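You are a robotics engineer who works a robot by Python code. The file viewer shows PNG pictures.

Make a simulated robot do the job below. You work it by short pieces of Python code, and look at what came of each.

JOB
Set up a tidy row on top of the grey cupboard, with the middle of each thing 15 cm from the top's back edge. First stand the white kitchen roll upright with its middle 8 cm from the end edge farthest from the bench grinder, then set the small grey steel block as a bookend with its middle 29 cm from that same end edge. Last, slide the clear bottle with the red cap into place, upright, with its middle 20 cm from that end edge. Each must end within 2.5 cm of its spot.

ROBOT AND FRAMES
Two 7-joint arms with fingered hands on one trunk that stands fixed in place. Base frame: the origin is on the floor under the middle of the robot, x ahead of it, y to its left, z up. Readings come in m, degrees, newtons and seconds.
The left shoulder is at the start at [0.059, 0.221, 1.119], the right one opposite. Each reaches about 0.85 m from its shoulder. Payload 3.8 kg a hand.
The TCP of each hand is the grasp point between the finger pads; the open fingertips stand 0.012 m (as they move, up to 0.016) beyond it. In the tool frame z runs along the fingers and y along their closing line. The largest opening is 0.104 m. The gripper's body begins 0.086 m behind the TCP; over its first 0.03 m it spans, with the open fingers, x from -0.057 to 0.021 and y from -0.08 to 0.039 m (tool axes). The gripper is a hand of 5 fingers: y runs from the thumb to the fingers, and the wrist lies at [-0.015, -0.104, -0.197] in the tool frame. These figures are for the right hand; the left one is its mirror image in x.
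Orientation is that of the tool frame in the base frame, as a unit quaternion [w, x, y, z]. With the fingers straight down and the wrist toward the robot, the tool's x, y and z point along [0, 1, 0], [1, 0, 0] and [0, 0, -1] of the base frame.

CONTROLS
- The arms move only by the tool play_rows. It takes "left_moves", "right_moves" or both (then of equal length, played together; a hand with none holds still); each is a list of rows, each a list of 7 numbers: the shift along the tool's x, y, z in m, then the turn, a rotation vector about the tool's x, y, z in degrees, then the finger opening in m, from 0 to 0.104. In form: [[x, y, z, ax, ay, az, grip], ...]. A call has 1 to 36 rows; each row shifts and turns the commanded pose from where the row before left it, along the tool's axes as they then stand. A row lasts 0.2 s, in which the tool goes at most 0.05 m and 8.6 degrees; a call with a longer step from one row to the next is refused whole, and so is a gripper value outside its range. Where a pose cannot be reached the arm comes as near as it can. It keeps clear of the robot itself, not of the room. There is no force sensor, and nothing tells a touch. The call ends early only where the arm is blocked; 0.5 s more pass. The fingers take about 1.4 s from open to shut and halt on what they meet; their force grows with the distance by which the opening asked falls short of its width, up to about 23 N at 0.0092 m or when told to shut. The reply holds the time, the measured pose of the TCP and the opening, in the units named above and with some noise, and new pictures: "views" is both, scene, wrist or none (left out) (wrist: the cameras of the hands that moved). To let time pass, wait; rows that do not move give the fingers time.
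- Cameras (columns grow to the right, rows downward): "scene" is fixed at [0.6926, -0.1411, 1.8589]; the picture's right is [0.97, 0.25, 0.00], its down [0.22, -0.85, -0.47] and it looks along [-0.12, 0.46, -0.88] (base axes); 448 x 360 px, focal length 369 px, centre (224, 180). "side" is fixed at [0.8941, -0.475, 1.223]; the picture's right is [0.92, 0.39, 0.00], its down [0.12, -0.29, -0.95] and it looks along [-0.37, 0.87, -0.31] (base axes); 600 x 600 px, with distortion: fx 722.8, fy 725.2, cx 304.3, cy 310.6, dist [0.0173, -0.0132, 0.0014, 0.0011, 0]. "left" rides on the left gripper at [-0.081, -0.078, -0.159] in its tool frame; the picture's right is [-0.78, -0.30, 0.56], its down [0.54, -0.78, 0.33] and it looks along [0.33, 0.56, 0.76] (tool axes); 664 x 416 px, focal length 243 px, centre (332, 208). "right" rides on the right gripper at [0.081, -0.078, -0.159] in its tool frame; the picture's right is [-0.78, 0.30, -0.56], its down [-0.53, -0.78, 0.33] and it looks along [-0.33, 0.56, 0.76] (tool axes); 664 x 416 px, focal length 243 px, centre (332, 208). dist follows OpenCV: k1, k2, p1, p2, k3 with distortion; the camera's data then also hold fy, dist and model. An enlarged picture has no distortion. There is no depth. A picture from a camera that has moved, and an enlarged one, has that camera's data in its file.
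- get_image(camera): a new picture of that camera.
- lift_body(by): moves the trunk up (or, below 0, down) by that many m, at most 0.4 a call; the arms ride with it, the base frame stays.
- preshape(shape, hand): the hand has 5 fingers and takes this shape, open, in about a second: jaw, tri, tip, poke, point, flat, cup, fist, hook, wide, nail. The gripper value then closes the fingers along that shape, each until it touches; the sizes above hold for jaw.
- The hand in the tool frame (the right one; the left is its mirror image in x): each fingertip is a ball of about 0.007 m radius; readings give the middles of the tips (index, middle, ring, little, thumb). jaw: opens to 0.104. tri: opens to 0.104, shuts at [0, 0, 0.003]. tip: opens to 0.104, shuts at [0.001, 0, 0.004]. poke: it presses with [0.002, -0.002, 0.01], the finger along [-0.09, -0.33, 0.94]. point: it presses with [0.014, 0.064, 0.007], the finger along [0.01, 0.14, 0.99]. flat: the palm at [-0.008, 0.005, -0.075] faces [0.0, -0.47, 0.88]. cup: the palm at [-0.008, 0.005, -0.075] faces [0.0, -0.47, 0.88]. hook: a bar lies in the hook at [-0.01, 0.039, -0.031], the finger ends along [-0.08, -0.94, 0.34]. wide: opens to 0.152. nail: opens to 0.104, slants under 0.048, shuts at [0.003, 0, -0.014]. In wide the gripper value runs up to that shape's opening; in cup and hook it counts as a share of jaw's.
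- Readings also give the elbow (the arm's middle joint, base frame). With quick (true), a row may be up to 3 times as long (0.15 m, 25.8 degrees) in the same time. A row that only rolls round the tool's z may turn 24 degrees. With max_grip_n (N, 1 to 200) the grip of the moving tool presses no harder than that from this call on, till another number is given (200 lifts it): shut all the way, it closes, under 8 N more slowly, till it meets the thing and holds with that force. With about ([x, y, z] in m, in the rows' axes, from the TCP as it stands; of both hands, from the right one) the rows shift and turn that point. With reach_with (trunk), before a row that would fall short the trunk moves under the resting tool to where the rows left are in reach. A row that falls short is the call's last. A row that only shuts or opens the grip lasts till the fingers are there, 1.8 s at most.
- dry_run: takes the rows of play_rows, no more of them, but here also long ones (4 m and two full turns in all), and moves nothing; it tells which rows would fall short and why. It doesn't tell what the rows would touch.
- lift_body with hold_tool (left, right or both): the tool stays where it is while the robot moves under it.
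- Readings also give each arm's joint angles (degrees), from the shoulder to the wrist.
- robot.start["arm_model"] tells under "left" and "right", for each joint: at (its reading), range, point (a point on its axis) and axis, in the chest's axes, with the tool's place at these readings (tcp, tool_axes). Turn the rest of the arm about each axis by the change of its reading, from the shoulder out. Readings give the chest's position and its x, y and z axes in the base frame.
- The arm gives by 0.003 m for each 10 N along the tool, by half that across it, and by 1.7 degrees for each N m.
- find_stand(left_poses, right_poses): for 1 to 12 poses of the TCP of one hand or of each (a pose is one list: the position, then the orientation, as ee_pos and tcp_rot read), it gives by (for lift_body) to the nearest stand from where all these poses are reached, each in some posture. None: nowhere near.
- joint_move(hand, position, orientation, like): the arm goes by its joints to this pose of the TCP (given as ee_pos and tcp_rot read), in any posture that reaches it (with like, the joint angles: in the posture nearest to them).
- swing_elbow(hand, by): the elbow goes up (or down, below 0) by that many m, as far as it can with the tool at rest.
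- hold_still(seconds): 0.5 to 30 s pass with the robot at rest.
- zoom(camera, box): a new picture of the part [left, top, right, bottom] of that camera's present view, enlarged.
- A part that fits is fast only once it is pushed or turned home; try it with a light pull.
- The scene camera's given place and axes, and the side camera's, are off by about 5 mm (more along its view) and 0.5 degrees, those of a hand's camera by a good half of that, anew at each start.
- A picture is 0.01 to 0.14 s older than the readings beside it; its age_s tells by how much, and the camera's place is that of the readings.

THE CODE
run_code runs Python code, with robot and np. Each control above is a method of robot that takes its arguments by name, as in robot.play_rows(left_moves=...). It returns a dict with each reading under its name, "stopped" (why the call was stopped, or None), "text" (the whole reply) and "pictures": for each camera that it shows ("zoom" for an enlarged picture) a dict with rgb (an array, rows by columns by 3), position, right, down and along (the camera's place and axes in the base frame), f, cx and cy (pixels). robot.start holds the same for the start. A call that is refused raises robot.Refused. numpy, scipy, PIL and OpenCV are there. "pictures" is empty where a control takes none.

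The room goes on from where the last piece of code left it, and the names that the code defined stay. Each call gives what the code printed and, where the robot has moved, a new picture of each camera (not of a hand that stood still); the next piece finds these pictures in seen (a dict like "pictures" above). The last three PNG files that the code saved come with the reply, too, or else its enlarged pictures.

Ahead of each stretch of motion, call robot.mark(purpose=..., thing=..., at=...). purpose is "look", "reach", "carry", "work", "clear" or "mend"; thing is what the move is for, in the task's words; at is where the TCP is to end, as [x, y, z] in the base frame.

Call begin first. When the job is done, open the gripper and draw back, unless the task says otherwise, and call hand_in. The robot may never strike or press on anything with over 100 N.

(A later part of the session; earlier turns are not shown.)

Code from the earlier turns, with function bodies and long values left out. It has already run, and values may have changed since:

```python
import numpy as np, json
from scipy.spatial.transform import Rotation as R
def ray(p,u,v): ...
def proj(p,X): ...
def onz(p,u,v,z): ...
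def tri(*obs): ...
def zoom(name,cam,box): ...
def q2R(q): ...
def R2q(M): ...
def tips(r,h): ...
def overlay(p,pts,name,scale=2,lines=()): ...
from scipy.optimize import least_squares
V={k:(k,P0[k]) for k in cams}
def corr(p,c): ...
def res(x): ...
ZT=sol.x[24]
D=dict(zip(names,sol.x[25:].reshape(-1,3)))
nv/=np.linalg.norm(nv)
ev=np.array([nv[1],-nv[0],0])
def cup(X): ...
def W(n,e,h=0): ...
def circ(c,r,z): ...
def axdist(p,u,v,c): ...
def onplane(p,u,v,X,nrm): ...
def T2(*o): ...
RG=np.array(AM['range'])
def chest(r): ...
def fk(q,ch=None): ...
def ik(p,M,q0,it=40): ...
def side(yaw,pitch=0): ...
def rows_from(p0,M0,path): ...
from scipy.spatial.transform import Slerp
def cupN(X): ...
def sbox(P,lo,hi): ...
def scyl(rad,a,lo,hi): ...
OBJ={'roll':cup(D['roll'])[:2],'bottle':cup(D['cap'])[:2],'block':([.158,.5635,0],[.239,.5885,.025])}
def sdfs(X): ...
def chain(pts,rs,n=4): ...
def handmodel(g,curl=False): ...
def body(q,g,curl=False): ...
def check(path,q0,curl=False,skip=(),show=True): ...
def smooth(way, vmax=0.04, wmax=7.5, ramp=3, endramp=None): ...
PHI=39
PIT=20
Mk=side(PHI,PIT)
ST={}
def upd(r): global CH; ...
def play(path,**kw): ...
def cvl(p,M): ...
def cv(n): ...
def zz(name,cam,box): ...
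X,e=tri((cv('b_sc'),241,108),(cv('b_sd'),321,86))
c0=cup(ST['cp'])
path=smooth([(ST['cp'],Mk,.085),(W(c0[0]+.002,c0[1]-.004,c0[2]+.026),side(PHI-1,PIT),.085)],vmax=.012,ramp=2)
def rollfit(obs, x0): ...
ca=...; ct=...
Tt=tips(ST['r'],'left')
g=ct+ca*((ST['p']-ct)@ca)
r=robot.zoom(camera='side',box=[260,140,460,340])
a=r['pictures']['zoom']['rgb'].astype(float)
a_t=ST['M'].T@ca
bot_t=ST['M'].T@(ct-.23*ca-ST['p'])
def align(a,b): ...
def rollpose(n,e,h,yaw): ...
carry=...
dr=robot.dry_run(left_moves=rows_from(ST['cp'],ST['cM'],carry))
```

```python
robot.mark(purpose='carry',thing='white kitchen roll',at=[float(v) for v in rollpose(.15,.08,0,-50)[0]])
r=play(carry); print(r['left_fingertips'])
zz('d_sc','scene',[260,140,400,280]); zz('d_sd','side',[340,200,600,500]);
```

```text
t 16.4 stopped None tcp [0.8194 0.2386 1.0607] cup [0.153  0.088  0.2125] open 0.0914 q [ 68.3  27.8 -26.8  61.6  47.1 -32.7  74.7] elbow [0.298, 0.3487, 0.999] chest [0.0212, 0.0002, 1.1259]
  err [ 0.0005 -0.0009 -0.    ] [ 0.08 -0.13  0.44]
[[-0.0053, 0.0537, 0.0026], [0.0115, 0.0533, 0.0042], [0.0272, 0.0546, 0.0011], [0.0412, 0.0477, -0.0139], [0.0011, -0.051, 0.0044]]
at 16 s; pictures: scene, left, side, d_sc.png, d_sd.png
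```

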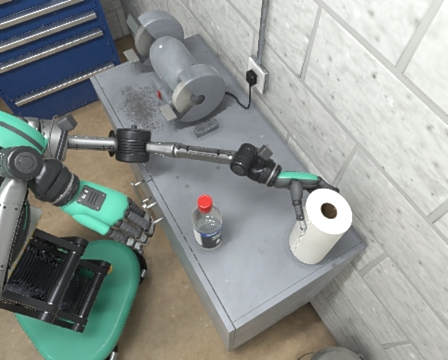

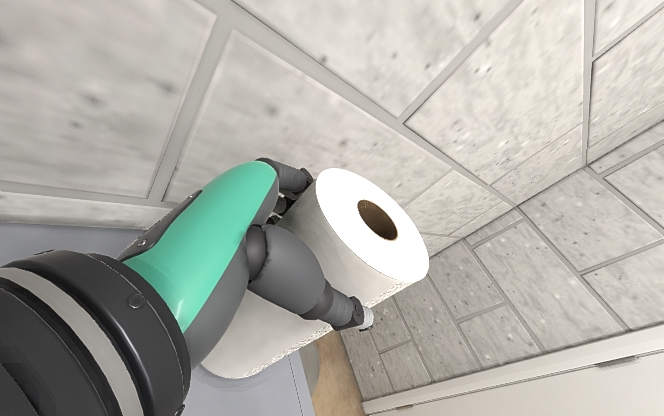

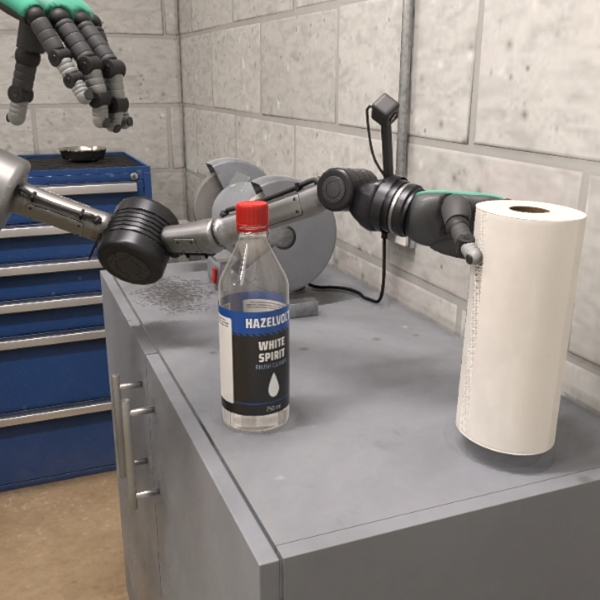

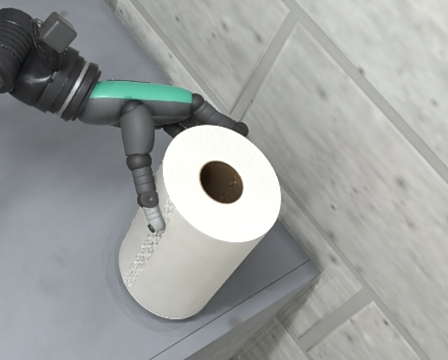

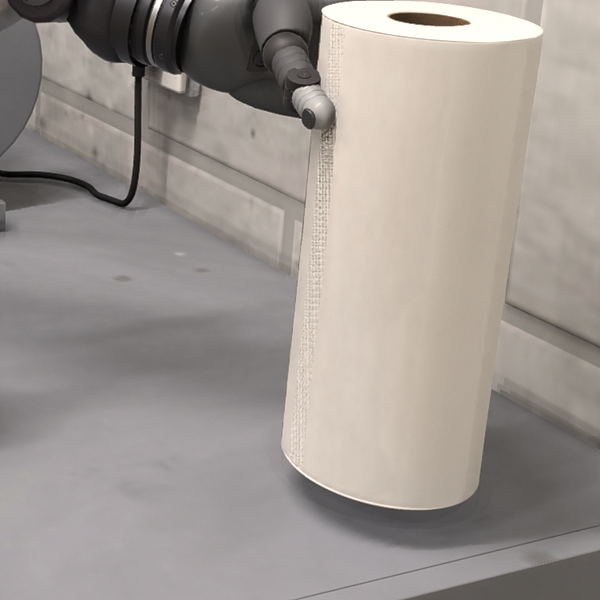

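```python
ct,ca=rollfit([('d_sc','top',221,181),('d_sd','top',429,19),('d_sd','side',322,12),('d_sd','side',543,34),('d_sd','side',282,445),('d_sd','side',479,484),('d_sc','side',122,245),('d_sc','side',215,293),('d_sc','brim',165,318),('d_sd','brim',400,508),('d_sd','brim',320,485)],W(.15,.08,.25))
print(a_t,ST['M'].T@ca,bot_t,ST['M'].T@(ct-.23*ca-ST['p']))
print('edges check',[cup(onz(cv('d_sc'),320,270,ZT)),cup(onz(cv('d_sd'),600,555,ZT))])
```

```text
top [0.8256 0.2398 1.1015] [0.1477 0.0845 0.2533] axis [0.0096 0.0063 0.9999] tilt 0.7 bottom [0.1503 0.0851 0.0233] res 0.0064
[-0.9679 -0.0119 -0.2512] [-0.9684  0.002  -0.2493] [0.1821 0.0057 0.0563] [0.1824 0.0047 0.0501]
edges check [array([-0.0006,  0.0017,  0.    ]), array([ 0.0869, -0.0054,  0.    ])]
at 16 s; pictures: none, as the robot has not moved
```

```python
pd=ST['cp']-.0055*ev+.0005*nv+[0,0,-.0245]; Md=ST['cM']
path=smooth([(ST['cp'],Md,.085),(pd,Md,.085)],vmax=.009,ramp=2)
robot.mark(purpose='carry',thing='white kitchen roll',at=[float(v) for v in pd])
r=play(path)
zz('e_sd','side',[400,380,600,520]);
def blockM(lean,yaw=45):
    a=np.radians(yaw); y=np.array([np.cos(a),np.sin(a),0]); z=np.array([0,0,-1.]); x=np.cross(y,z)
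    return R.from_rotvec(-y*np.radians(lean)*-1).as_matrix()@np.c_[x,y,z]
print(blockM(40), blockM(40)[:,2]@ev)
```

```text
t 17.6 stopped None tcp [0.8219 0.2362 1.0389] cup [0.1529 0.0846 0.1907] open 0.0913 q [ 67.5  27.8 -29.2  59.8  48.3 -29.1  74.6] elbow [0.2969, 0.3435, 0.9981] chest [0.0204, -0.0, 1.126]
  err [-0.0006  0.0009  0.0027] [ 0.11 -0.22  0.32]
[[-0.5417  0.7071 -0.4545]
 [ 0.5417  0.7071  0.4545]
 [ 0.6428 -0.     -0.766 ]] 0.6427872685161148
at 18 s; pictures: scene, left, side, e_sd.png
```

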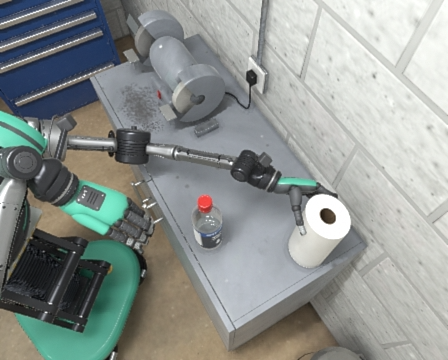

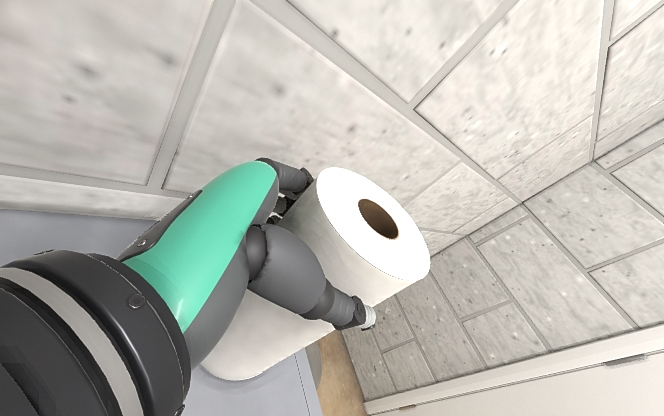

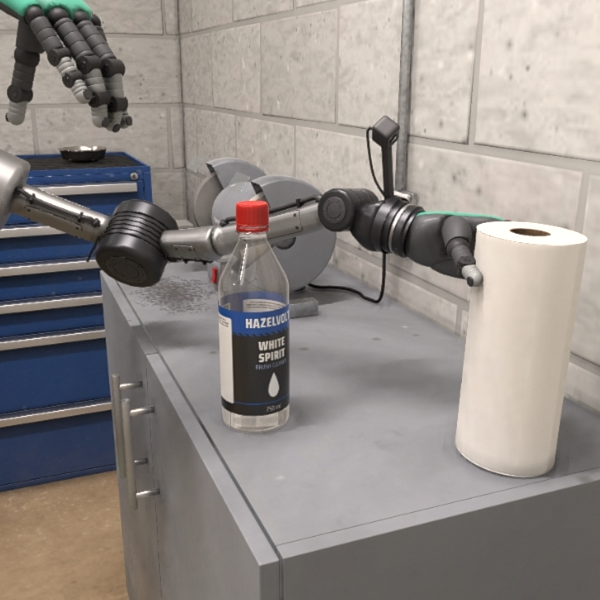

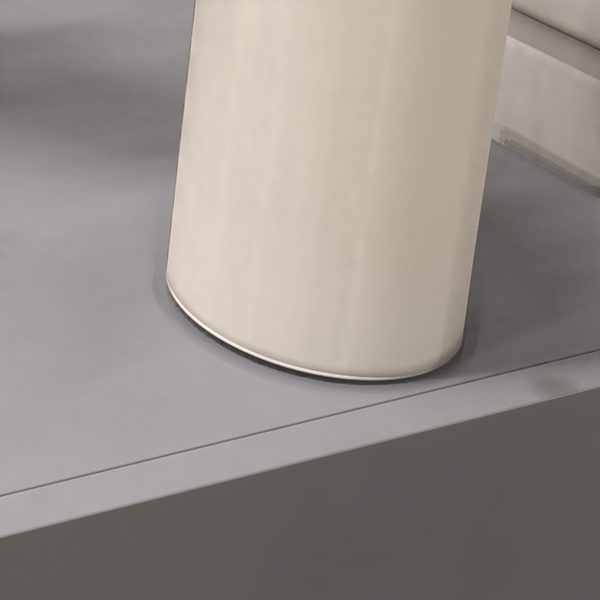

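```python
OBJ['roll']=np.array([.15,.081])
LEAN=40; Mb=blockM(LEAN); gpt=np.array([.0025,0,.004])
pb=W(.1985,.575,.015)-Mb@gpt
hov=pb-.075*Mb[:,2]
p0=ST['cp']+[0,0,-.002]; M0=ST['cM']; h0=M0[:,2].copy(); h0[2]=0; h0/=np.linalg.norm(h0)
sl=Slerp([0,1],R.from_matrix([M0,Mb]))
way=[(p0,M0,.15),(p0-.075*h0+[0,0,.012],M0,.15),(W(.165,.29,.20),sl(.3).as_matrix(),.13),(W(.19,.45,.135),sl(.75).as_matrix(),.105),(hov,Mb,.104)]
tr=smooth(way,vmax=.04,wmax=7.5)
qh=check(tr,ST['q'])
print(robot.dry_run(left_moves=rows_from(ST['cp'],ST['cM'],tr+[(pb,Mb,.104)]))['text'])
for curl in (False,True):
    qg=check(smooth([(hov,Mb,.104),(pb,Mb,.104)],vmax=.02),qh,curl=curl)
Mb2=blockM(LEAN,-45); pb2=W(.15,.292,.015)-Mb2@gpt
cb=smooth([(pb,Mb,.08),(pb-.045*Mb[:,2],Mb,.08),(W(.17,.42,.07),blockM(LEAN,0),.08),(pb2+[0,0,.025],Mb2,.08),(pb2,Mb2,.08)])
q5=check(cb,qg,curl=True,skip=('block',))
```

```text
20 rows; ik err 0.0002 q [  68.   67.  -57.   98.   28. -111.   46.] elbow [0.1829 0.4811 1.0623] max dq 8.0 
   {'hand-wall': (0.058, 2), 'hand-guard': (0.055, 19), 'hand-roll': (0.014, 0), 'hand-block': (0.056, 19), 'arm-guard': (0.036, 4), 'arm-rest': (0.04, 3), 'arm-shield': (0.028, 6), 'arm-bottle': (0.057, 0)}
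every row is in reach
left fingertips at the last pose, as now bent (base frame): [[0.485, 0.585, 0.86], [0.475, 0.593, 0.869], [0.469, 0.601, 0.882], [0.463, 0.598, 0.903], [0.408, 0.513, 0.861]]
6 rows; ik err 0.0001 q [  60.   75.  -59.  101.   30. -101.   53.] elbow [0.1443 0.4971 1.0676] max dq 2.0 
   {'hand-top': (0.003, 5), 'hand-guard': (0.008, 5), 'hand-rest': (0.037, 5), 'hand-block': (0.005, 5), 'arm-guard': (0.037, 5), 'arm-rest': (0.059, 5), 'arm-shield': (0.04, 5)}
6 rows; ik err 0.0001 q [  60.   75.  -59.  101.   30. -101.   53.] elbow [0.1443 0.4971 1.0676] max dq 2.0 
   {'hand-top': (0.003, 5), 'hand-guard': (0.023, 5), 'hand-rest': (0.037, 5), 'hand-block': (0.005, 5), 'arm-guard': (0.037, 5), 'arm-rest': (0.059, 5), 'arm-shield': (0.04, 5)}
17 rows; ik err 0.0001 q [ 68.  62. -62.  86.  54. -39. -27.] elbow [0.203  0.466  1.0454] max dq 11.0 
   {'hand-top': (0.003, 16), 'hand-guard': (0.026, 0), 'hand-rest': (0.044, 0), 'hand-bottle': (0.039, 5), 'arm-guard': (0.033, 16), 'arm-rest': (0.052, 16), 'arm-shield': (0.036, 14)}
at 18 s; pictures: scene, side
```

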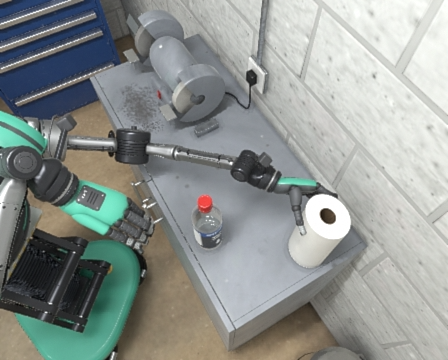

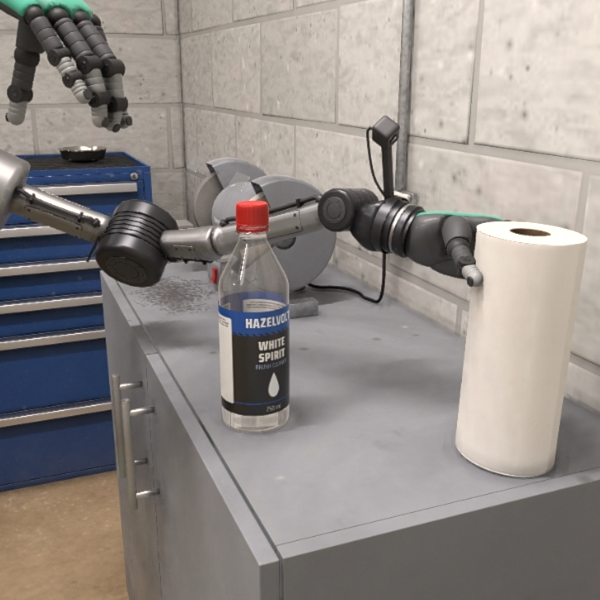

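```python
robot.mark(purpose='clear',thing='white kitchen roll',at=[float(v) for v in p0-.075*h0])
r=play([(p0,M0,.085),(p0,M0,.15)])
if r['left_opening']>.135:
    robot.mark(purpose='reach',thing='small grey steel block',at=[float(v) for v in pb])
    r=play(tr)
    r=robot.preshape(shape='tri',hand='left'); upd(r); print(r['left_fingertips'])
    zz('f_sc','scene',[150,80,250,160]); zz('f_sd','side',[200,200,380,380]); zz('f_l','left',[200,130,460,400]);
```

```text
t 19.4 stopped None tcp [0.8217 0.2348 1.0343] cup [0.154  0.0837 0.1861] open 0.1493 q [ 67.3  27.7 -29.2  59.7  48.4 -28.9  74.4] elbow [0.2956, 0.3442, 0.9994] chest [0.021, 0.0002, 1.1259]
  err [-0.0008 -0.0005  0.0001] [0.06 0.05 0.39]
t 23.7 stopped None tcp [0.4792 0.5139 0.9245] cup [0.1984 0.5233 0.0763] open 0.1052 q [  67.    67.3  -55.8   98.6   26.8 -110.9   45.5] elbow [0.1809, 0.4825, 1.0594] chest [0.0207, 0.0003, 1.1264]
  err [-0.0006  0.0008  0.0024] [ 0.2  0.2 -0.1]
t 24.6 stopped None tcp [0.4791 0.5135 0.9245] cup [0.1988 0.5231 0.0763] open 0.0975 q [  67.    67.3  -55.8   98.6   26.8 -111.    45.5] elbow [0.1809, 0.4825, 1.0594] chest [0.0207, 0.0002, 1.1264]
[[-0.0089, 0.0575, 0.0026], [0.0088, 0.0591, 0.0037], [0.0257, -0.0072, -0.0508], [0.0369, -0.0078, -0.0558], [-0.0002, -0.0599, 0.0009]]
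at 27 s; pictures: scene, left, side, f_sc.png, f_sd.png, f_l.png
```

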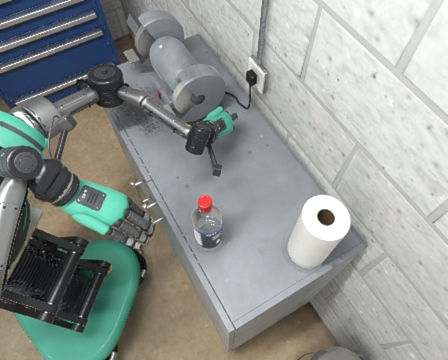

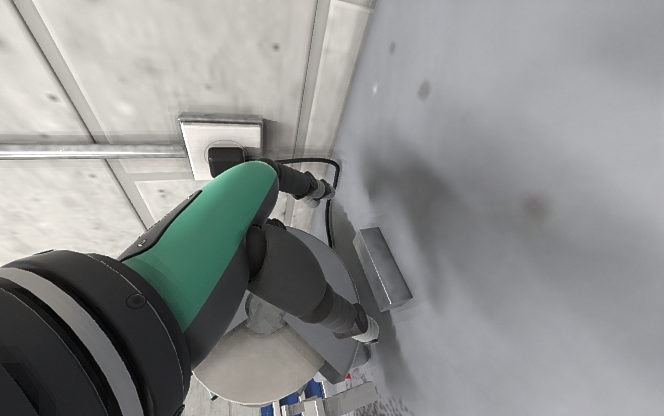

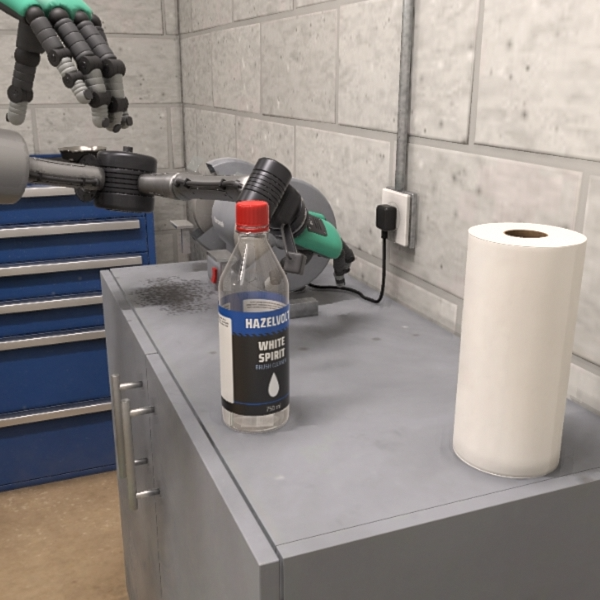

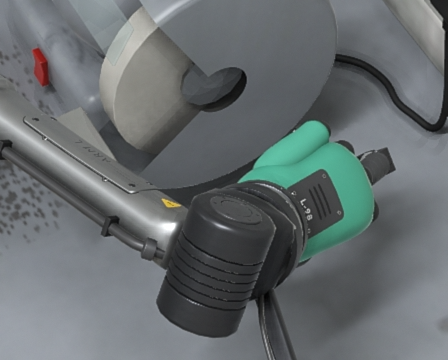

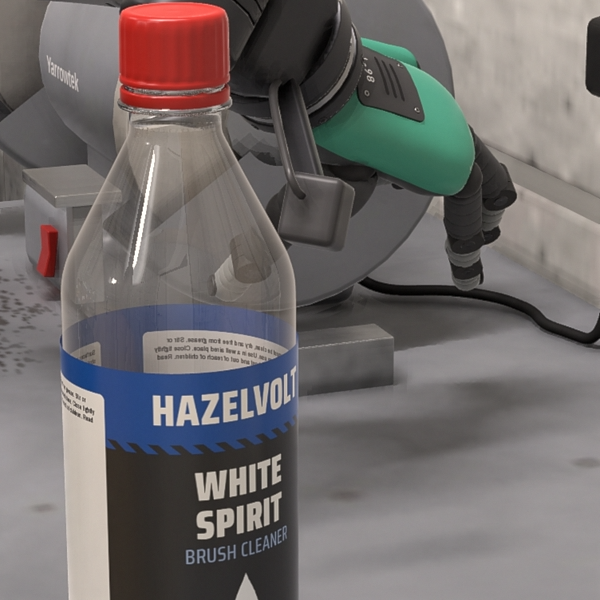

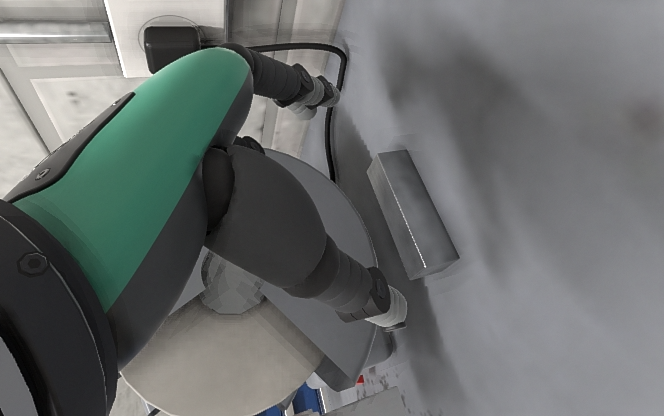

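```python
c=cv('f_l')
for nm,u,v,h in [('top near back',378,154,.025),('top near front',425,267,.025),('bot near back',407,149,0),('bot near front',459,258,0),('top far back',367,171,.025),('top far front',410,280,.025)]:
    print(nm,cup(onz(c,u,v,ZT+h)))
print(T2(('f_l',378,154),('sc_mid',207,190),('sd_blk',290,257),('l_blk',253,172)))
print(T2(('f_l',425,267),('sc_mid',140,221),('l_blk',367,221)))
print(T2(('f_l',407,149),('sd_blk',290,327),('sc_mid',205,203)))
print('idx tip seen',tri((cv('f_sd'),466,279),(cv('f_l'),332,98)),tips(ST['r'],'left')[0])
r=robot.get_image(camera='left'); 
Tt=tips(ST['r'],'left')
overlay(c,list(Tt),'o1',2,[[W(.1585,.5635,.025),W(.2385,.5635,.025),W(.2385,.5885,.025),W(.1585,.5885,.025),W(.1585,.5635,.025),W(.1585,.5635,0),W(.2385,.5635,0),W(.2385,.5635,.025)]])
zz('g_sc','scene',[270,180,380,280]); zz('g_sd','side',[340,210,600,500]);
```

```text
top near back [0.1575 0.5675 0.025 ]
top near front [0.2377 0.5693 0.025 ]
bot near back [0.1562 0.5683 0.    ]
bot near front [0.2379 0.5694 0.    ]
top far back [0.1563 0.5927 0.025 ]
top far front [0.2381 0.5934 0.025 ]
(array([0.1582, 0.5647, 0.0247]), [0.0017, 0.0014, 0.0011, 0.0009])
(array([0.2396, 0.5635, 0.0281]), [0.0009, 0.0013, 0.0005])
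(array([ 0.1577,  0.5665, -0.0002]), [0.0014, 0.0009, 0.0009])
idx tip seen (array([0.5199, 0.5603, 0.9105]), [0.0012, 0.0012]) [0.5235 0.5505 0.9168]
at 31 s; pictures: o1.png, g_sc.png, g_sd.png
```

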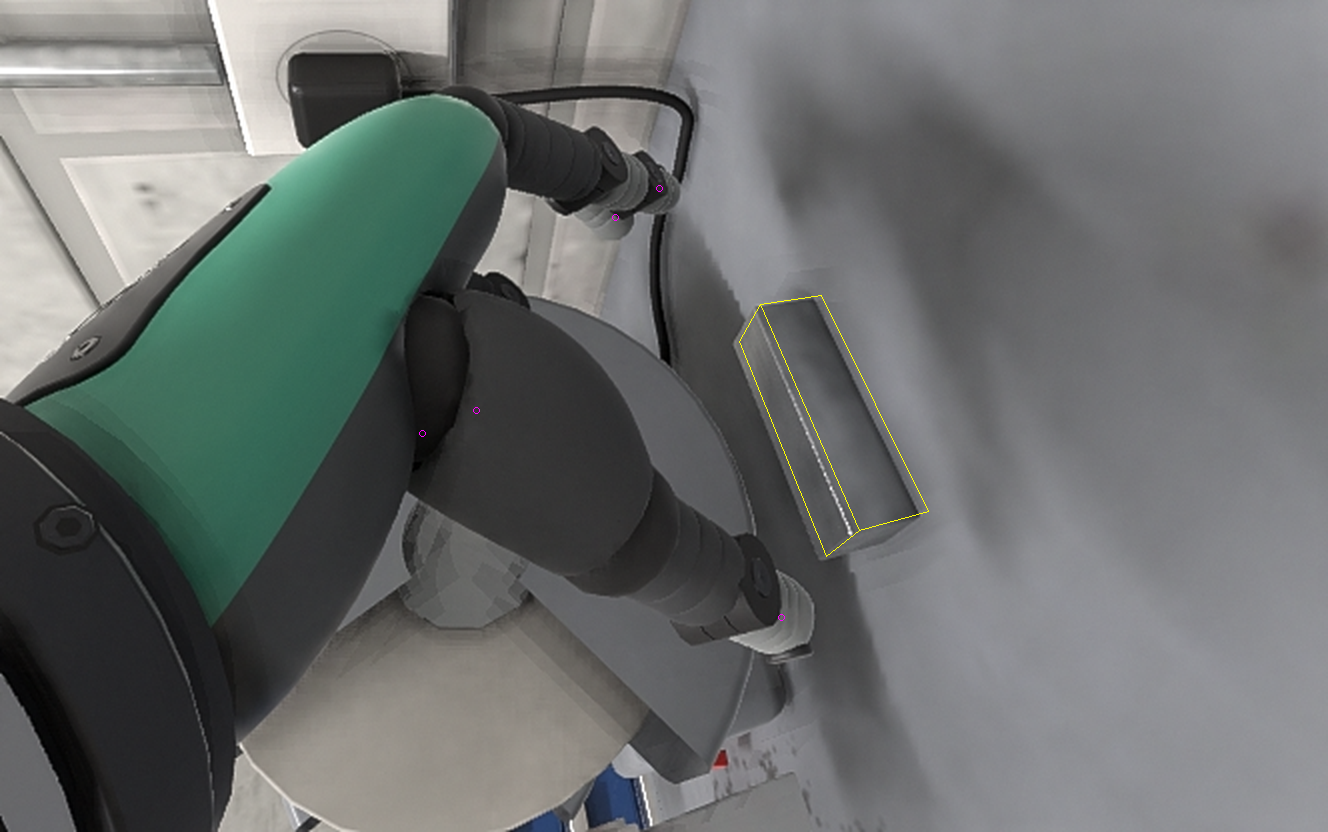

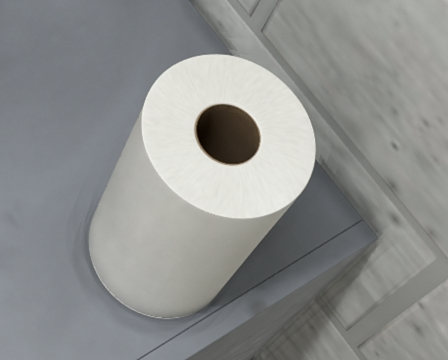

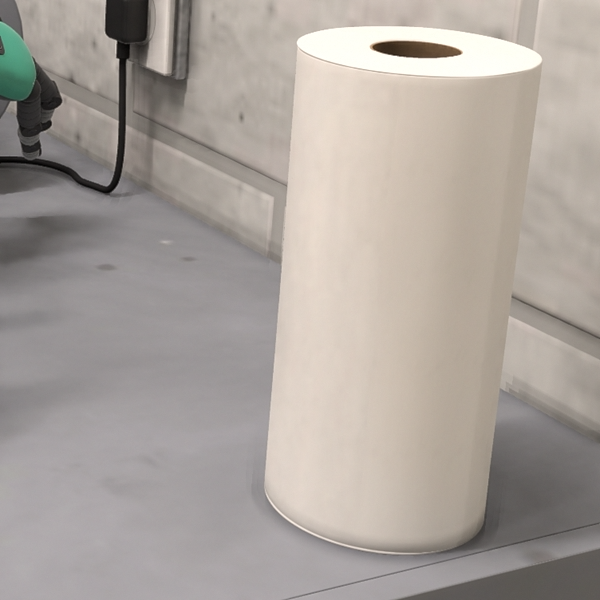

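```python
X,e=tri((cv('g_sc'),228,134),(cv('g_sd'),417,49)); print('roll',cup(X),e); OBJ['roll']=cup(X)[:2]
gpt=np.array([0,0,.0035]); pb=W(.198,.5775,.014)-Mb@gpt
path=smooth([(ST['cp'],ST['cM'],.104),(pb,Mb,.102)],vmax=.022,ramp=2,endramp=3)
check(path,ST['q'],curl=True)
robot.mark(purpose='reach',thing='small grey steel block',at=[float(v) for v in pb])
r=play(path,max_grip_n=22); print(cupN(tips(r,'left')))
zz('h_l','left',[230,140,430,380]); zz('h_sd','side',[230,240,350,360]);
```

```text
roll [0.1541 0.0787 0.2313] [0.0, 0.0]
6 rows; ik err 0.0002 q [  58.   76.  -57.  102.   29. -101.   53.] elbow [0.1406 0.4986 1.0682] max dq 2.0 
   {'hand-top': (0.003, 5), 'hand-guard': (0.018, 5), 'hand-rest': (0.035, 5), 'hand-block': (0.004, 5), 'arm-guard': (0.035, 5), 'arm-rest': (0.058, 5), 'arm-shield': (0.037, 5)}
t 33.0 stopped None tcp [0.4419 0.5506 0.8665] cup [0.1988 0.5756 0.0183] open 0.0953 q [  57.3   76.1  -56.8  101.8   29.2 -100.9   52.3] elbow [0.1421, 0.499, 1.0678] chest [0.0207, 0.0002, 1.1264]
  err [-0.0008 -0.0003  0.0016] [ 0.16  0.1  -0.11]
[[0.141  0.5698 0.0106]
 [0.1406 0.5847 0.0205]
 [0.2066 0.5591 0.0762]
 [0.2065 0.5631 0.0883]
 [0.2579 0.577  0.0165]]
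at 35 s; pictures: scene, left, side, h_l.png, h_sd.png
```

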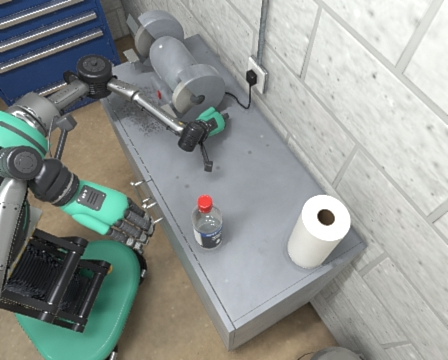

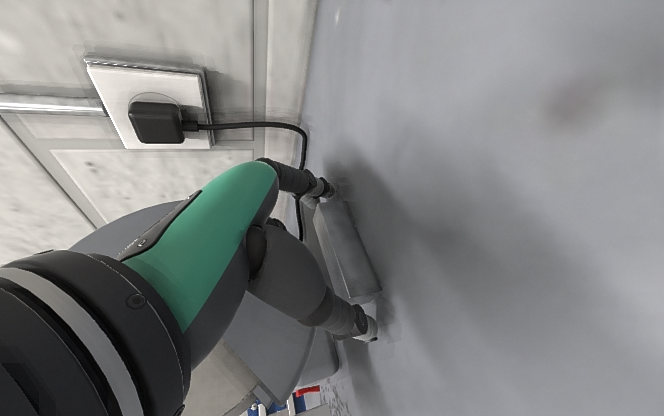

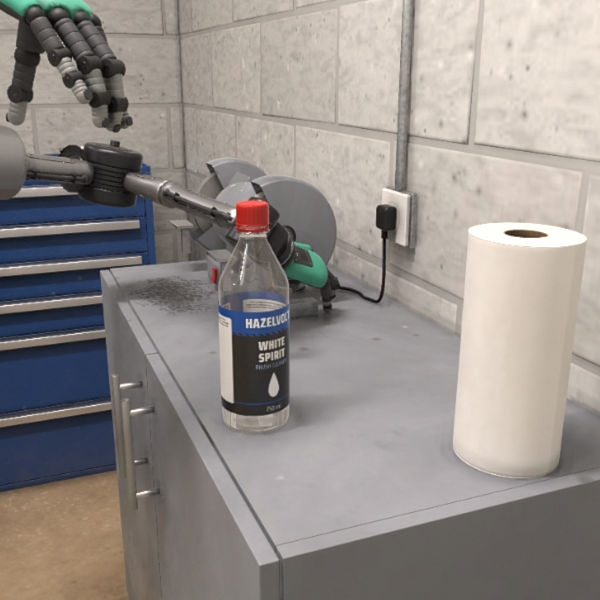

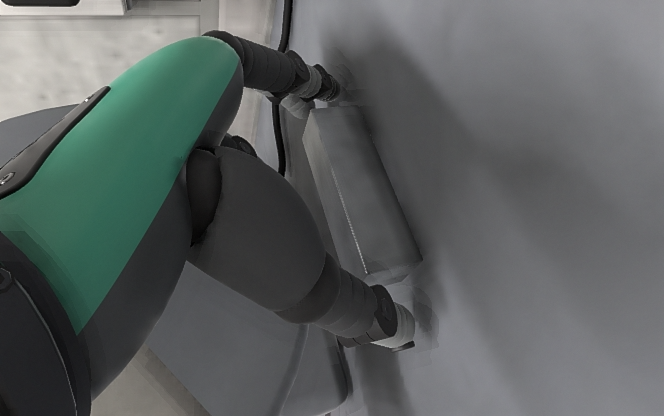

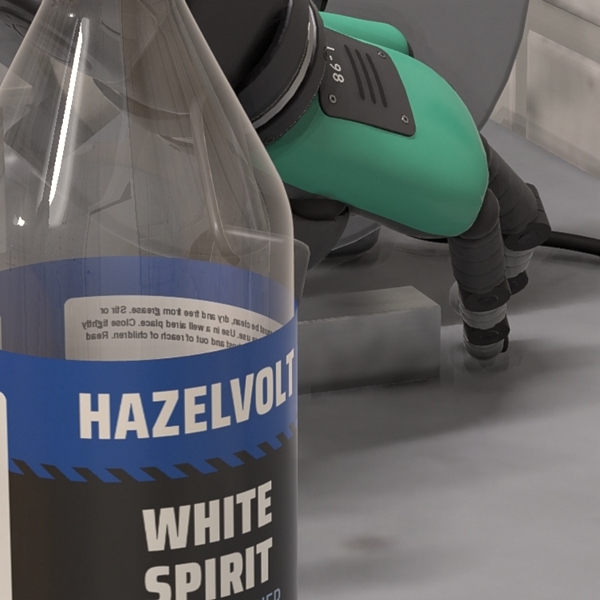

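```python
r=play([(pb,Mb,.06)]); print(cupN(tips(r,'left')))
print(r['left_fingertips'])
Tt=np.array(r['left_fingertips'])
if Tt[0,1]-Tt[4,1]>.083:
    Mb2=blockM(LEAN,-45); pb2=W(.15,.292,.014)-Mb2@gpt
    robot.mark(purpose='carry',thing='small grey steel block',at=[float(v) for v in pb2])
    up=pb-.02*ev+[0,0,.025]
    r=play(smooth([(pb,Mb,.06),(up,Mb,.06)],vmax=.012,ramp=2)); print(r['left_fingertips'])
zz('i_l','left',[230,140,430,380]); zz('i_sd','side',[230,240,350,360]);
```

```text
t 38.5 stopped None tcp [0.4429 0.5524 0.8665] cup [0.1968 0.5762 0.0183] open 0.0716 q [  57.3   75.9  -56.8  101.5   29.  -100.8   52.2] elbow [0.1439, 0.4961, 1.0682] chest [0.0203, -0.0002, 1.1264]
  err [0.0002 0.0015 0.0016] [ 0.24  0.03 -0.11]
[[0.1508 0.5721 0.0105]
 [0.1495 0.5862 0.0218]
 [0.2028 0.5544 0.0833]
 [0.2031 0.5593 0.0953]
 [0.2406 0.5775 0.0161]]
[[-0.0081, 0.046, 0.0035], [0.0099, 0.0473, 0.0039], [0.0253, -0.0057, -0.0638], [0.0368, -0.006, -0.0698], [-0.0004, -0.0438, 0.0023]]
t 40.4 stopped None tcp [0.4566 0.5366 0.8888] cup [0.1983 0.5554 0.0406] open 0.0712 q [  60.5   72.8  -55.3  101.1   28.3 -105.3   49.2] elbow [0.1545, 0.4923, 1.0629] chest [0.021, 0.0006, 1.1263]
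  err [-0.0003 -0.0002 -0.0011] [ 0.02  0.16 -0.18]
[[-0.0093, 0.0469, 0.0042], [0.0078, 0.0469, 0.0035], [0.0248, -0.0049, -0.0648], [0.0364, -0.0057, -0.0708], [-0.0013, -0.0419, 0.0032]]
at 40 s; pictures: scene, left, side, i_l.png, i_sd.png
```

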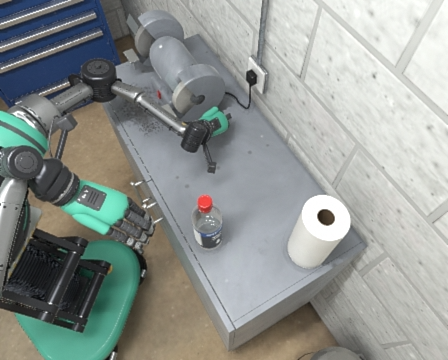

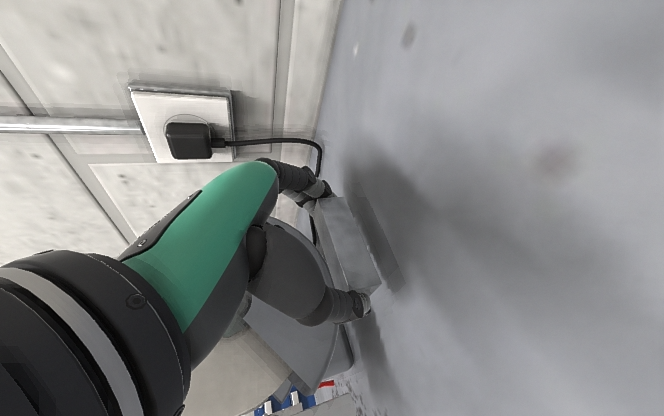

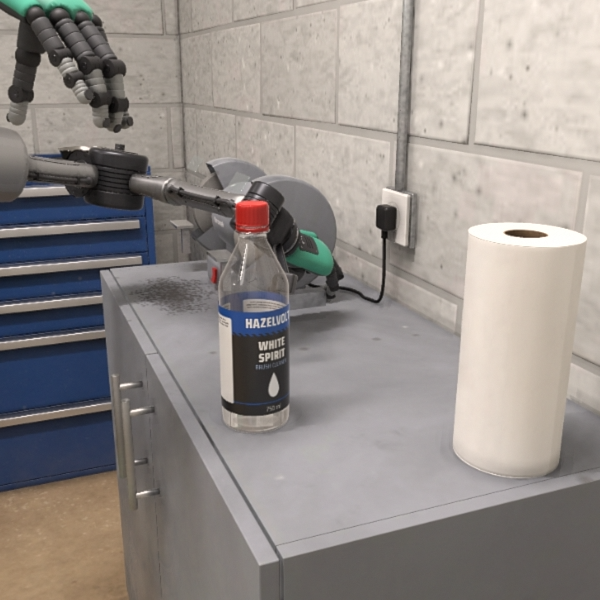

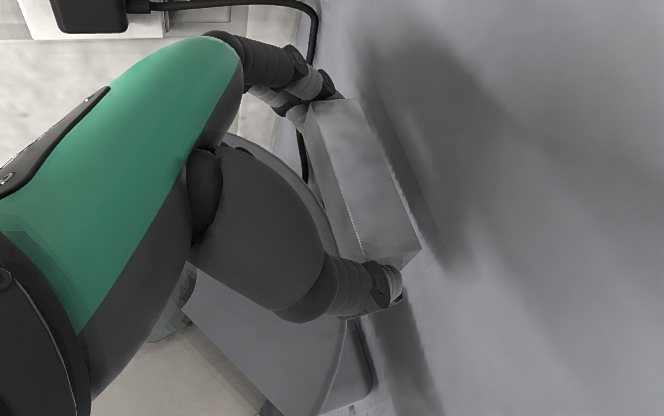

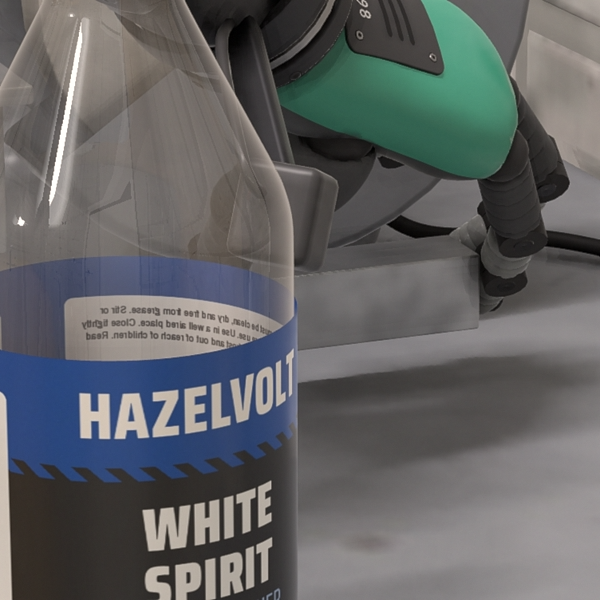

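```python
print(T2(('i_l',313,101),('i_sd',478,254)),T2(('i_l',358,98),('i_sd',479,328)))
bc_t=np.array([0,.0025,.0035])
pb2=W(.15,.293,.015)-Mb2@bc_t
cb=smooth([(ST['cp'],Mb,.06),(W(.172,.44,.06),blockM(LEAN,0),.06),(pb2+[0,0,.025]+.008*ev,blockM(LEAN,-43),.06),(pb2,Mb2,.06)],vmax=.03,wmax=6.5,ramp=3,endramp=5)
q5=check(cb,ST['q'],curl=True,skip=('block',))
dr=robot.dry_run(left_moves=rows_from(ST['cp'],ST['cM'],cb)); print(dr['text'])
if 'every row is in reach' in dr['text']:
    robot.mark(purpose='carry',thing='small grey steel block',at=[float(v) for v in pb2])
    r=play(cb); print(cupN(tips(r,'left')))
    zz('j_l','left',[230,140,430,380]); zz('j_sd','side',[330,300,470,440]); zz('j_sc','scene',[225,150,305,215]);
```

```text
(array([0.1553, 0.5412, 0.0489]), [0.0011, 0.0011]) (array([0.1516, 0.5469, 0.022 ]), [0.0013, 0.0013])
18 rows; ik err 0.0002 q [ 66.  62. -60.  87.  54. -39. -28.] elbow [0.201  0.4671 1.0419] max dq 9.0 
   {'hand-top': (0.004, 17), 'hand-guard': (0.039, 0), 'hand-rest': (0.058, 0), 'arm-guard': (0.03, 17), 'arm-rest': (0.049, 17), 'arm-shield': (0.034, 15)}
every row is in reach
left fingertips at the last pose, as now bent (base frame): [[0.703, 0.35, 0.857], [0.712, 0.359, 0.868], [0.653, 0.373, 0.932], [0.656, 0.378, 0.944], [0.644, 0.416, 0.863]]
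t 44.4 stopped None tcp [0.6748 0.3871 0.8672] cup [0.15   0.2953 0.019 ] open 0.0704 q [ 67.   62.1 -61.2  86.5  54.3 -38.9 -27.8] elbow [0.2009, 0.4697, 1.0447] chest [0.02, -0.0008, 1.1267]
  err [0.0017 0.0014 0.0013] [ 0.33 -0.15  0.03]
[[0.1542 0.2491 0.0101]
 [0.1418 0.2484 0.0212]
 [0.1736 0.2991 0.0855]
 [0.1681 0.3008 0.0965]
 [0.1488 0.3382 0.0166]]
at 44 s; pictures: scene, left, side, j_l.png, j_sd.png, j_sc.png
```

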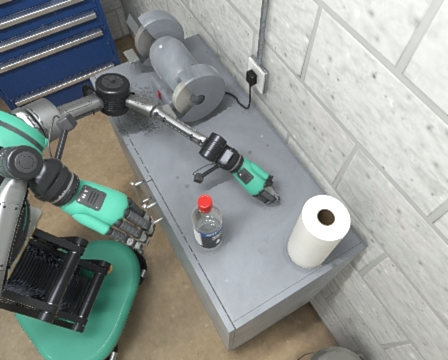

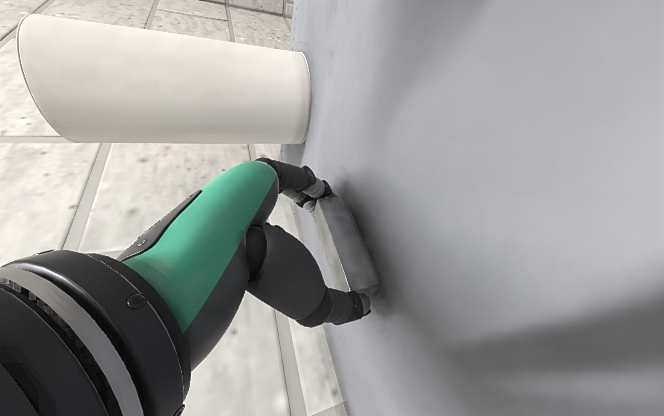

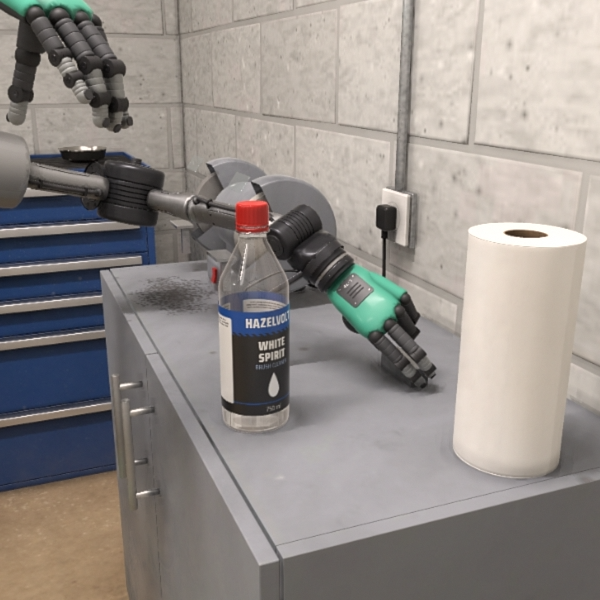

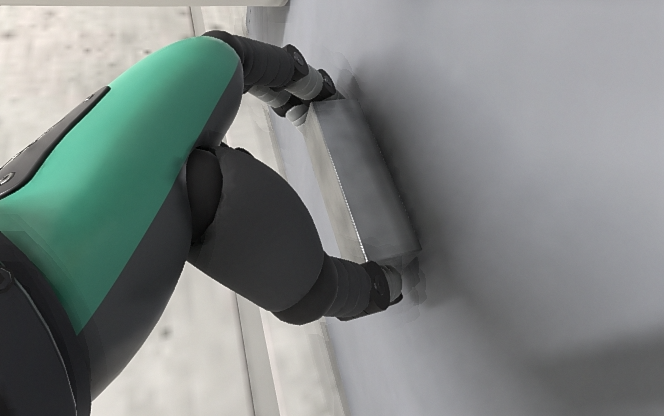

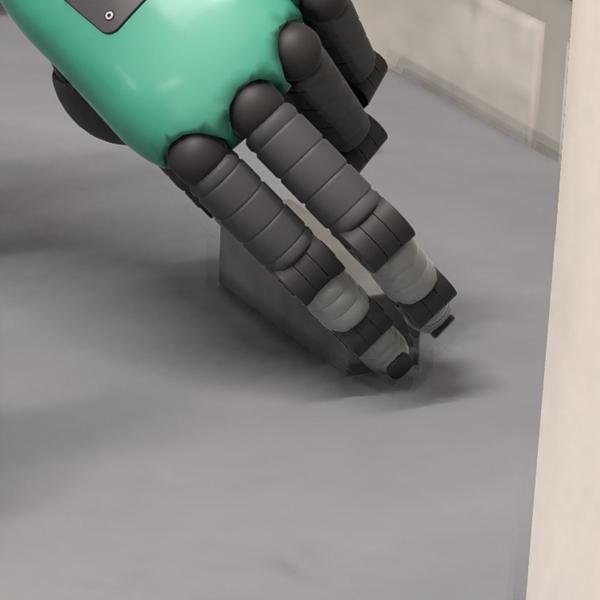

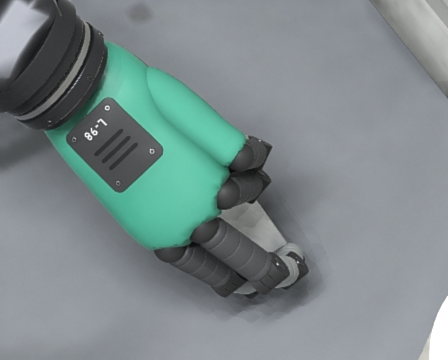

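```python
OBJ['block']=([.136,.254,0],[.162,.335,.025])
bo=np.r_[D['cap'][:2],ZT]
p0=ST['cp']+[0,0,-.001]
def planb(PH,PI,H,PH2=None):
    PH2=PH if PH2 is None else PH2
    Mg=side(PH,PI); hz=side(PH)[:,2]; pg=bo+[0,0,H]+.005*hz; pr=pg-.09*hz+[0,0,.01]
    sl=Slerp([0,1],R.from_matrix([Mb2,Mg]))
    way=[(p0,Mb2,.104),(p0-.05*Mb2[:,2]+[0,0,.008],sl(.03).as_matrix(),.104),(W(.27,.37,.11),sl(.5).as_matrix(),.104),(pr,Mg,.104)]
    tr=smooth(way,vmax=.04,wmax=7.5,ramp=2,endramp=3); q=check(tr,ST['q'])
    ap=smooth([(pr,Mg,.104),(pg,Mg,.104)],vmax=.022,ramp=2); q=check(ap,q)
    M2=side(PH2,PI); h2=side(PH2)[:,2]
    sd=smooth([(pg,Mg,.077),(W(.25,.208,H)+.005*h2,side((PH+PH2)/2,PI),.077),(W(.15,.2,H)+.005*h2,M2,.077)],vmax=.018); q=check(sd,q,skip=('bottle',))
    print(robot.dry_run(left_moves=rows_from(ST['cp'],ST['cM'],tr+[ap[-1],sd[len(sd)//2],sd[-1]]))['text'])
    return tr,ap,sd,Mg,pg,pr
for a in [(-20,15,.09),(-35,18,.095)]:
    print(a); out=planb(*a)
```

```text
(-20, 15, 0.09)
22 rows; ik err 0.0269 q [ 26.  64. -52. 141. -32. -85. 170.] elbow [0.1175 0.4723 0.9816] max dq 38.0 
   {'hand-top': (0.02, 0), 'hand-bottle': (0.031, 19), 'hand-block': (0.012, 0), 'arm-guard': (0.037, 0), 'arm-shield': (0.038, 0)}
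6 rows; ik err 0.0177 q [ 37.  53. -53. 129. -24. -82. 162.] elbow [0.1645 0.4375 0.9533] max dq 4.0 
   {'hand-top': (0.046, 5), 'hand-bottle': (0.004, 5), 'arm-top': (0.043, 5)}
15 rows; ik err 0.0001 q [ 54.  46. -48.  86. -12. -47. 157.] elbow [0.2254 0.4153 0.9772] max dq 4.0 
   {'hand-top': (0.046, 0), 'hand-roll': (0.038, 14), 'hand-block': (0.023, 12), 'arm-top': (0.043, 0), 'arm-rest': (0.05, 14), 'arm-bottle': (0.004, 11)}
left hand would fall short: row 18, 19, 20, 21, 22 (row 18: joint 4 at its end (1 is at the shoulder); short by 0.01 m and 4.0 degrees; another posture of the arm reaches the last pose; with reach_with the robot looks for a place from which the rows are in reach)
left fingertips at the last pose, as now bent (base frame): [[0.768, 0.359, 0.946], [0.764, 0.362, 0.929], [0.679, 0.338, 0.931], [0.671, 0.339, 0.921], [0.735, 0.277, 0.938]]
(-35, 18, 0.095)
21 rows; ik err 0.0353 q [ 130.   98. -145.  140.  -11.  -44.  170.] elbow [0.0526 0.5119 1.088 ] max dq 39.0 
   {'hand-top': (0.02, 0), 'hand-bottle': (0.041, 20), 'hand-block': (0.012, 0), 'arm-guard': (0.037, 0), 'arm-shield': (0.038, 0)}
6 rows; ik err 0.0467 q [ 56.  70. -69. 132. -12. -63. 169.] elbow [0.1575 0.4844 1.0383] max dq 80.0 
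   {'hand-top': (0.053, 5), 'hand-bottle': (0.003, 5)}
15 rows; ik err 0.0001 q [ 69.  57. -69.  84.   2. -28. 156.] elbow [0.2213 0.4499 1.036 ] max dq 4.0 
   {'hand-top': (0.053, 13), 'hand-roll': (0.05, 14), 'hand-block': (0.031, 11), 'arm-guard': (0.04, 14), 'arm-rest': (0.043, 14), 'arm-shield': (0.055, 14), 'arm-bottle': (0.049, 9)}
left hand would fall short: row 20, 21, 22, 23, 24 (row 20: joint 4, 7 at its end (1 is at the shoulder); short by 0.012 m and 5.0 degrees; another posture of the arm reaches the last pose; with reach_with the robot looks for a place from which the rows are in reach)
left fingertips at the last pose, as now bent (base frame): [[0.778, 0.351, 0.951], [0.774, 0.355, 0.935], [0.686, 0.354, 0.94], [0.678, 0.358, 0.93], [0.724, 0.28, 0.943]]
at 44 s; pictures: scene, side
```

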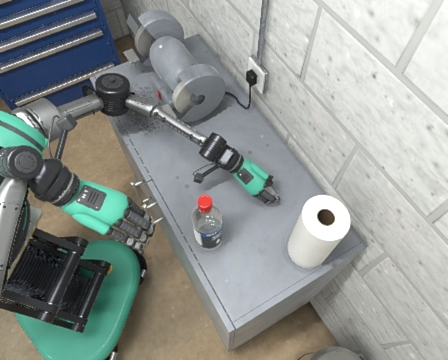

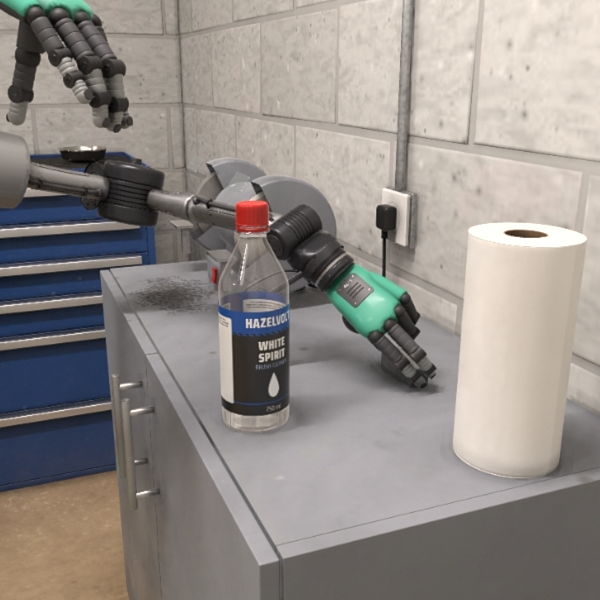

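```python
def check2(path,q0,skip=()):
    q=np.array(q0,float); best=(9,'');emax=0;qs=[q]
    for i,(p,M,g) in enumerate(path):
        q,e=ik(p,M,q,15); emax=max(emax,e); qs.append(q)
        for nm,Bd in zip(('hand','arm'),body(q,g)):
            for k,d in sdfs(Bd[:,:3]).items():
                if k in skip and nm=='hand': continue
                best=min(best,(round(float((d-Bd[:,3]).min()),3),nm+'-'+k))
    qs=np.array(qs); mg=np.minimum(qs-RG[:,0],RG[:,1]-qs).min(0)
    return q,f'err {emax:.3f} margin j{mg.argmin()+1} {mg.min():.0f} dq {np.abs(np.diff(qs,axis=0)).max():.0f} {best}'
def mk(PH,PI,H,PH2,back=.085):
    Mg=side(PH,PI); hz=side(PH)[:,2]; pg=bo+[0,0,H]+.005*hz; pr=pg-back*hz+[0,0,.01]
    sl=Slerp([0,1],R.from_matrix([Mb2,Mg]))
    w1=p0-.045*Mb2[:,2]+[0,0,.01]
    way=[(p0,Mb2,.104),(w1,sl(.04).as_matrix(),.104),((w1+pr)/2+[0,0,.025]+.015*ev,sl(.52).as_matrix(),.104),(pr,Mg,.104)]
    tr=smooth(way,vmax=.04,wmax=7.5,ramp=2,endramp=3)
    ap=smooth([(pr,Mg,.104),(pg,Mg,.104)],vmax=.022,ramp=2)
    M2=side(PH2,PI); h2=side(PH2)[:,2]; hm=side((PH+PH2)/2)[:,2]
    sd=smooth([(pg,Mg,.077),(W(.255,.21,H)+.005*hm,side((PH+PH2)/2,PI),.077),(W(.15,.2,H)+.005*h2,M2,.077)],vmax=.018)
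    return tr,ap,sd,Mg,pg,pr
for PH in (-55,-65,-75):
  for PI in (15,28):
    tr,ap,sd,Mg,pg,pr=mk(PH,PI,.095,-45)
    q,s1=check2(tr[3:],ST['q']); qa=q.copy(); q,s2=check2(ap,q,('bottle',)); q,s3=check2(sd,q,('bottle',))
    print(PH,PI,len(tr),qa.round(0),q.round(0),'\n ',s1,'|',s2,'|',s3)
```

```text
-55 15 20 [ 132.  104. -143.  131.  -12.  -15.  166.] [ 63.  56. -59.  78.  15. -12. 139.] 
  err 0.006 margin j3 4 dq 36 (0.037, 'arm-shield') | err 0.031 margin j3 4 dq 110 (0.051, 'hand-top') | err 0.000 margin j7 9 dq 4 (0.026, 'arm-rest')
-55 28 19 [ 68.  98. -77. 133.   7. -22. 153.] [ 83.  59. -82.  79.  37. -20. 122.] 
  err 0.000 margin j4 11 dq 22 (0.047, 'arm-shield') | err 0.000 margin j4 11 dq 5 (0.059, 'hand-top') | err 0.000 margin j4 16 dq 4 (0.035, 'arm-shield')
-65 15 20 [ 134.  101. -144.  122.  162.   -1.   -7.] [ 113.   52. -135.   78.  136.   22.   57.] 
  err 0.007 margin j5 2 dq 47 (0.02, 'arm-shield') | err 0.000 margin j5 2 dq 70 (0.035, 'arm-rest') | err 0.000 margin j3 3 dq 4 (0.03, 'hand-block')
-65 28 18 [ 64.  96. -72. 124.  44.  -7. 113.] [ 80.  59. -78.  79.  38. -21. 119.] 
  err 0.000 margin j4 20 dq 21 (0.04, 'arm-shield') | err 0.000 margin j4 20 dq 7 (0.059, 'hand-top') | err 0.000 margin j4 21 dq 4 (0.035, 'arm-shield')
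-75 15 19 [-10.  80.   4. 110. 162. -18.  -9.] [ 84.  59. -90.  78. 159.  12.  10.] 
  err 0.000 margin j5 2 dq 34 (0.001, 'arm-shield') | err 0.000 margin j5 2 dq 13 (0.028, 'arm-rest') | err 0.000 margin j5 5 dq 6 (0.03, 'arm-guard')
-75 28 18 [ 50.  92. -56. 113. 141. -13.  13.] [ 61.  53. -49.  79.  42. -28.  99.] 
  err 0.000 margin j5 23 dq 15 (0.021, 'arm-shield') | err 0.000 margin j5 23 dq 19 (0.046, 'arm-guard') | err 0.000 margin j4 28 dq 3 (0.035, 'arm-guard')
at 44 s; pictures: none, as the robot has not moved
```

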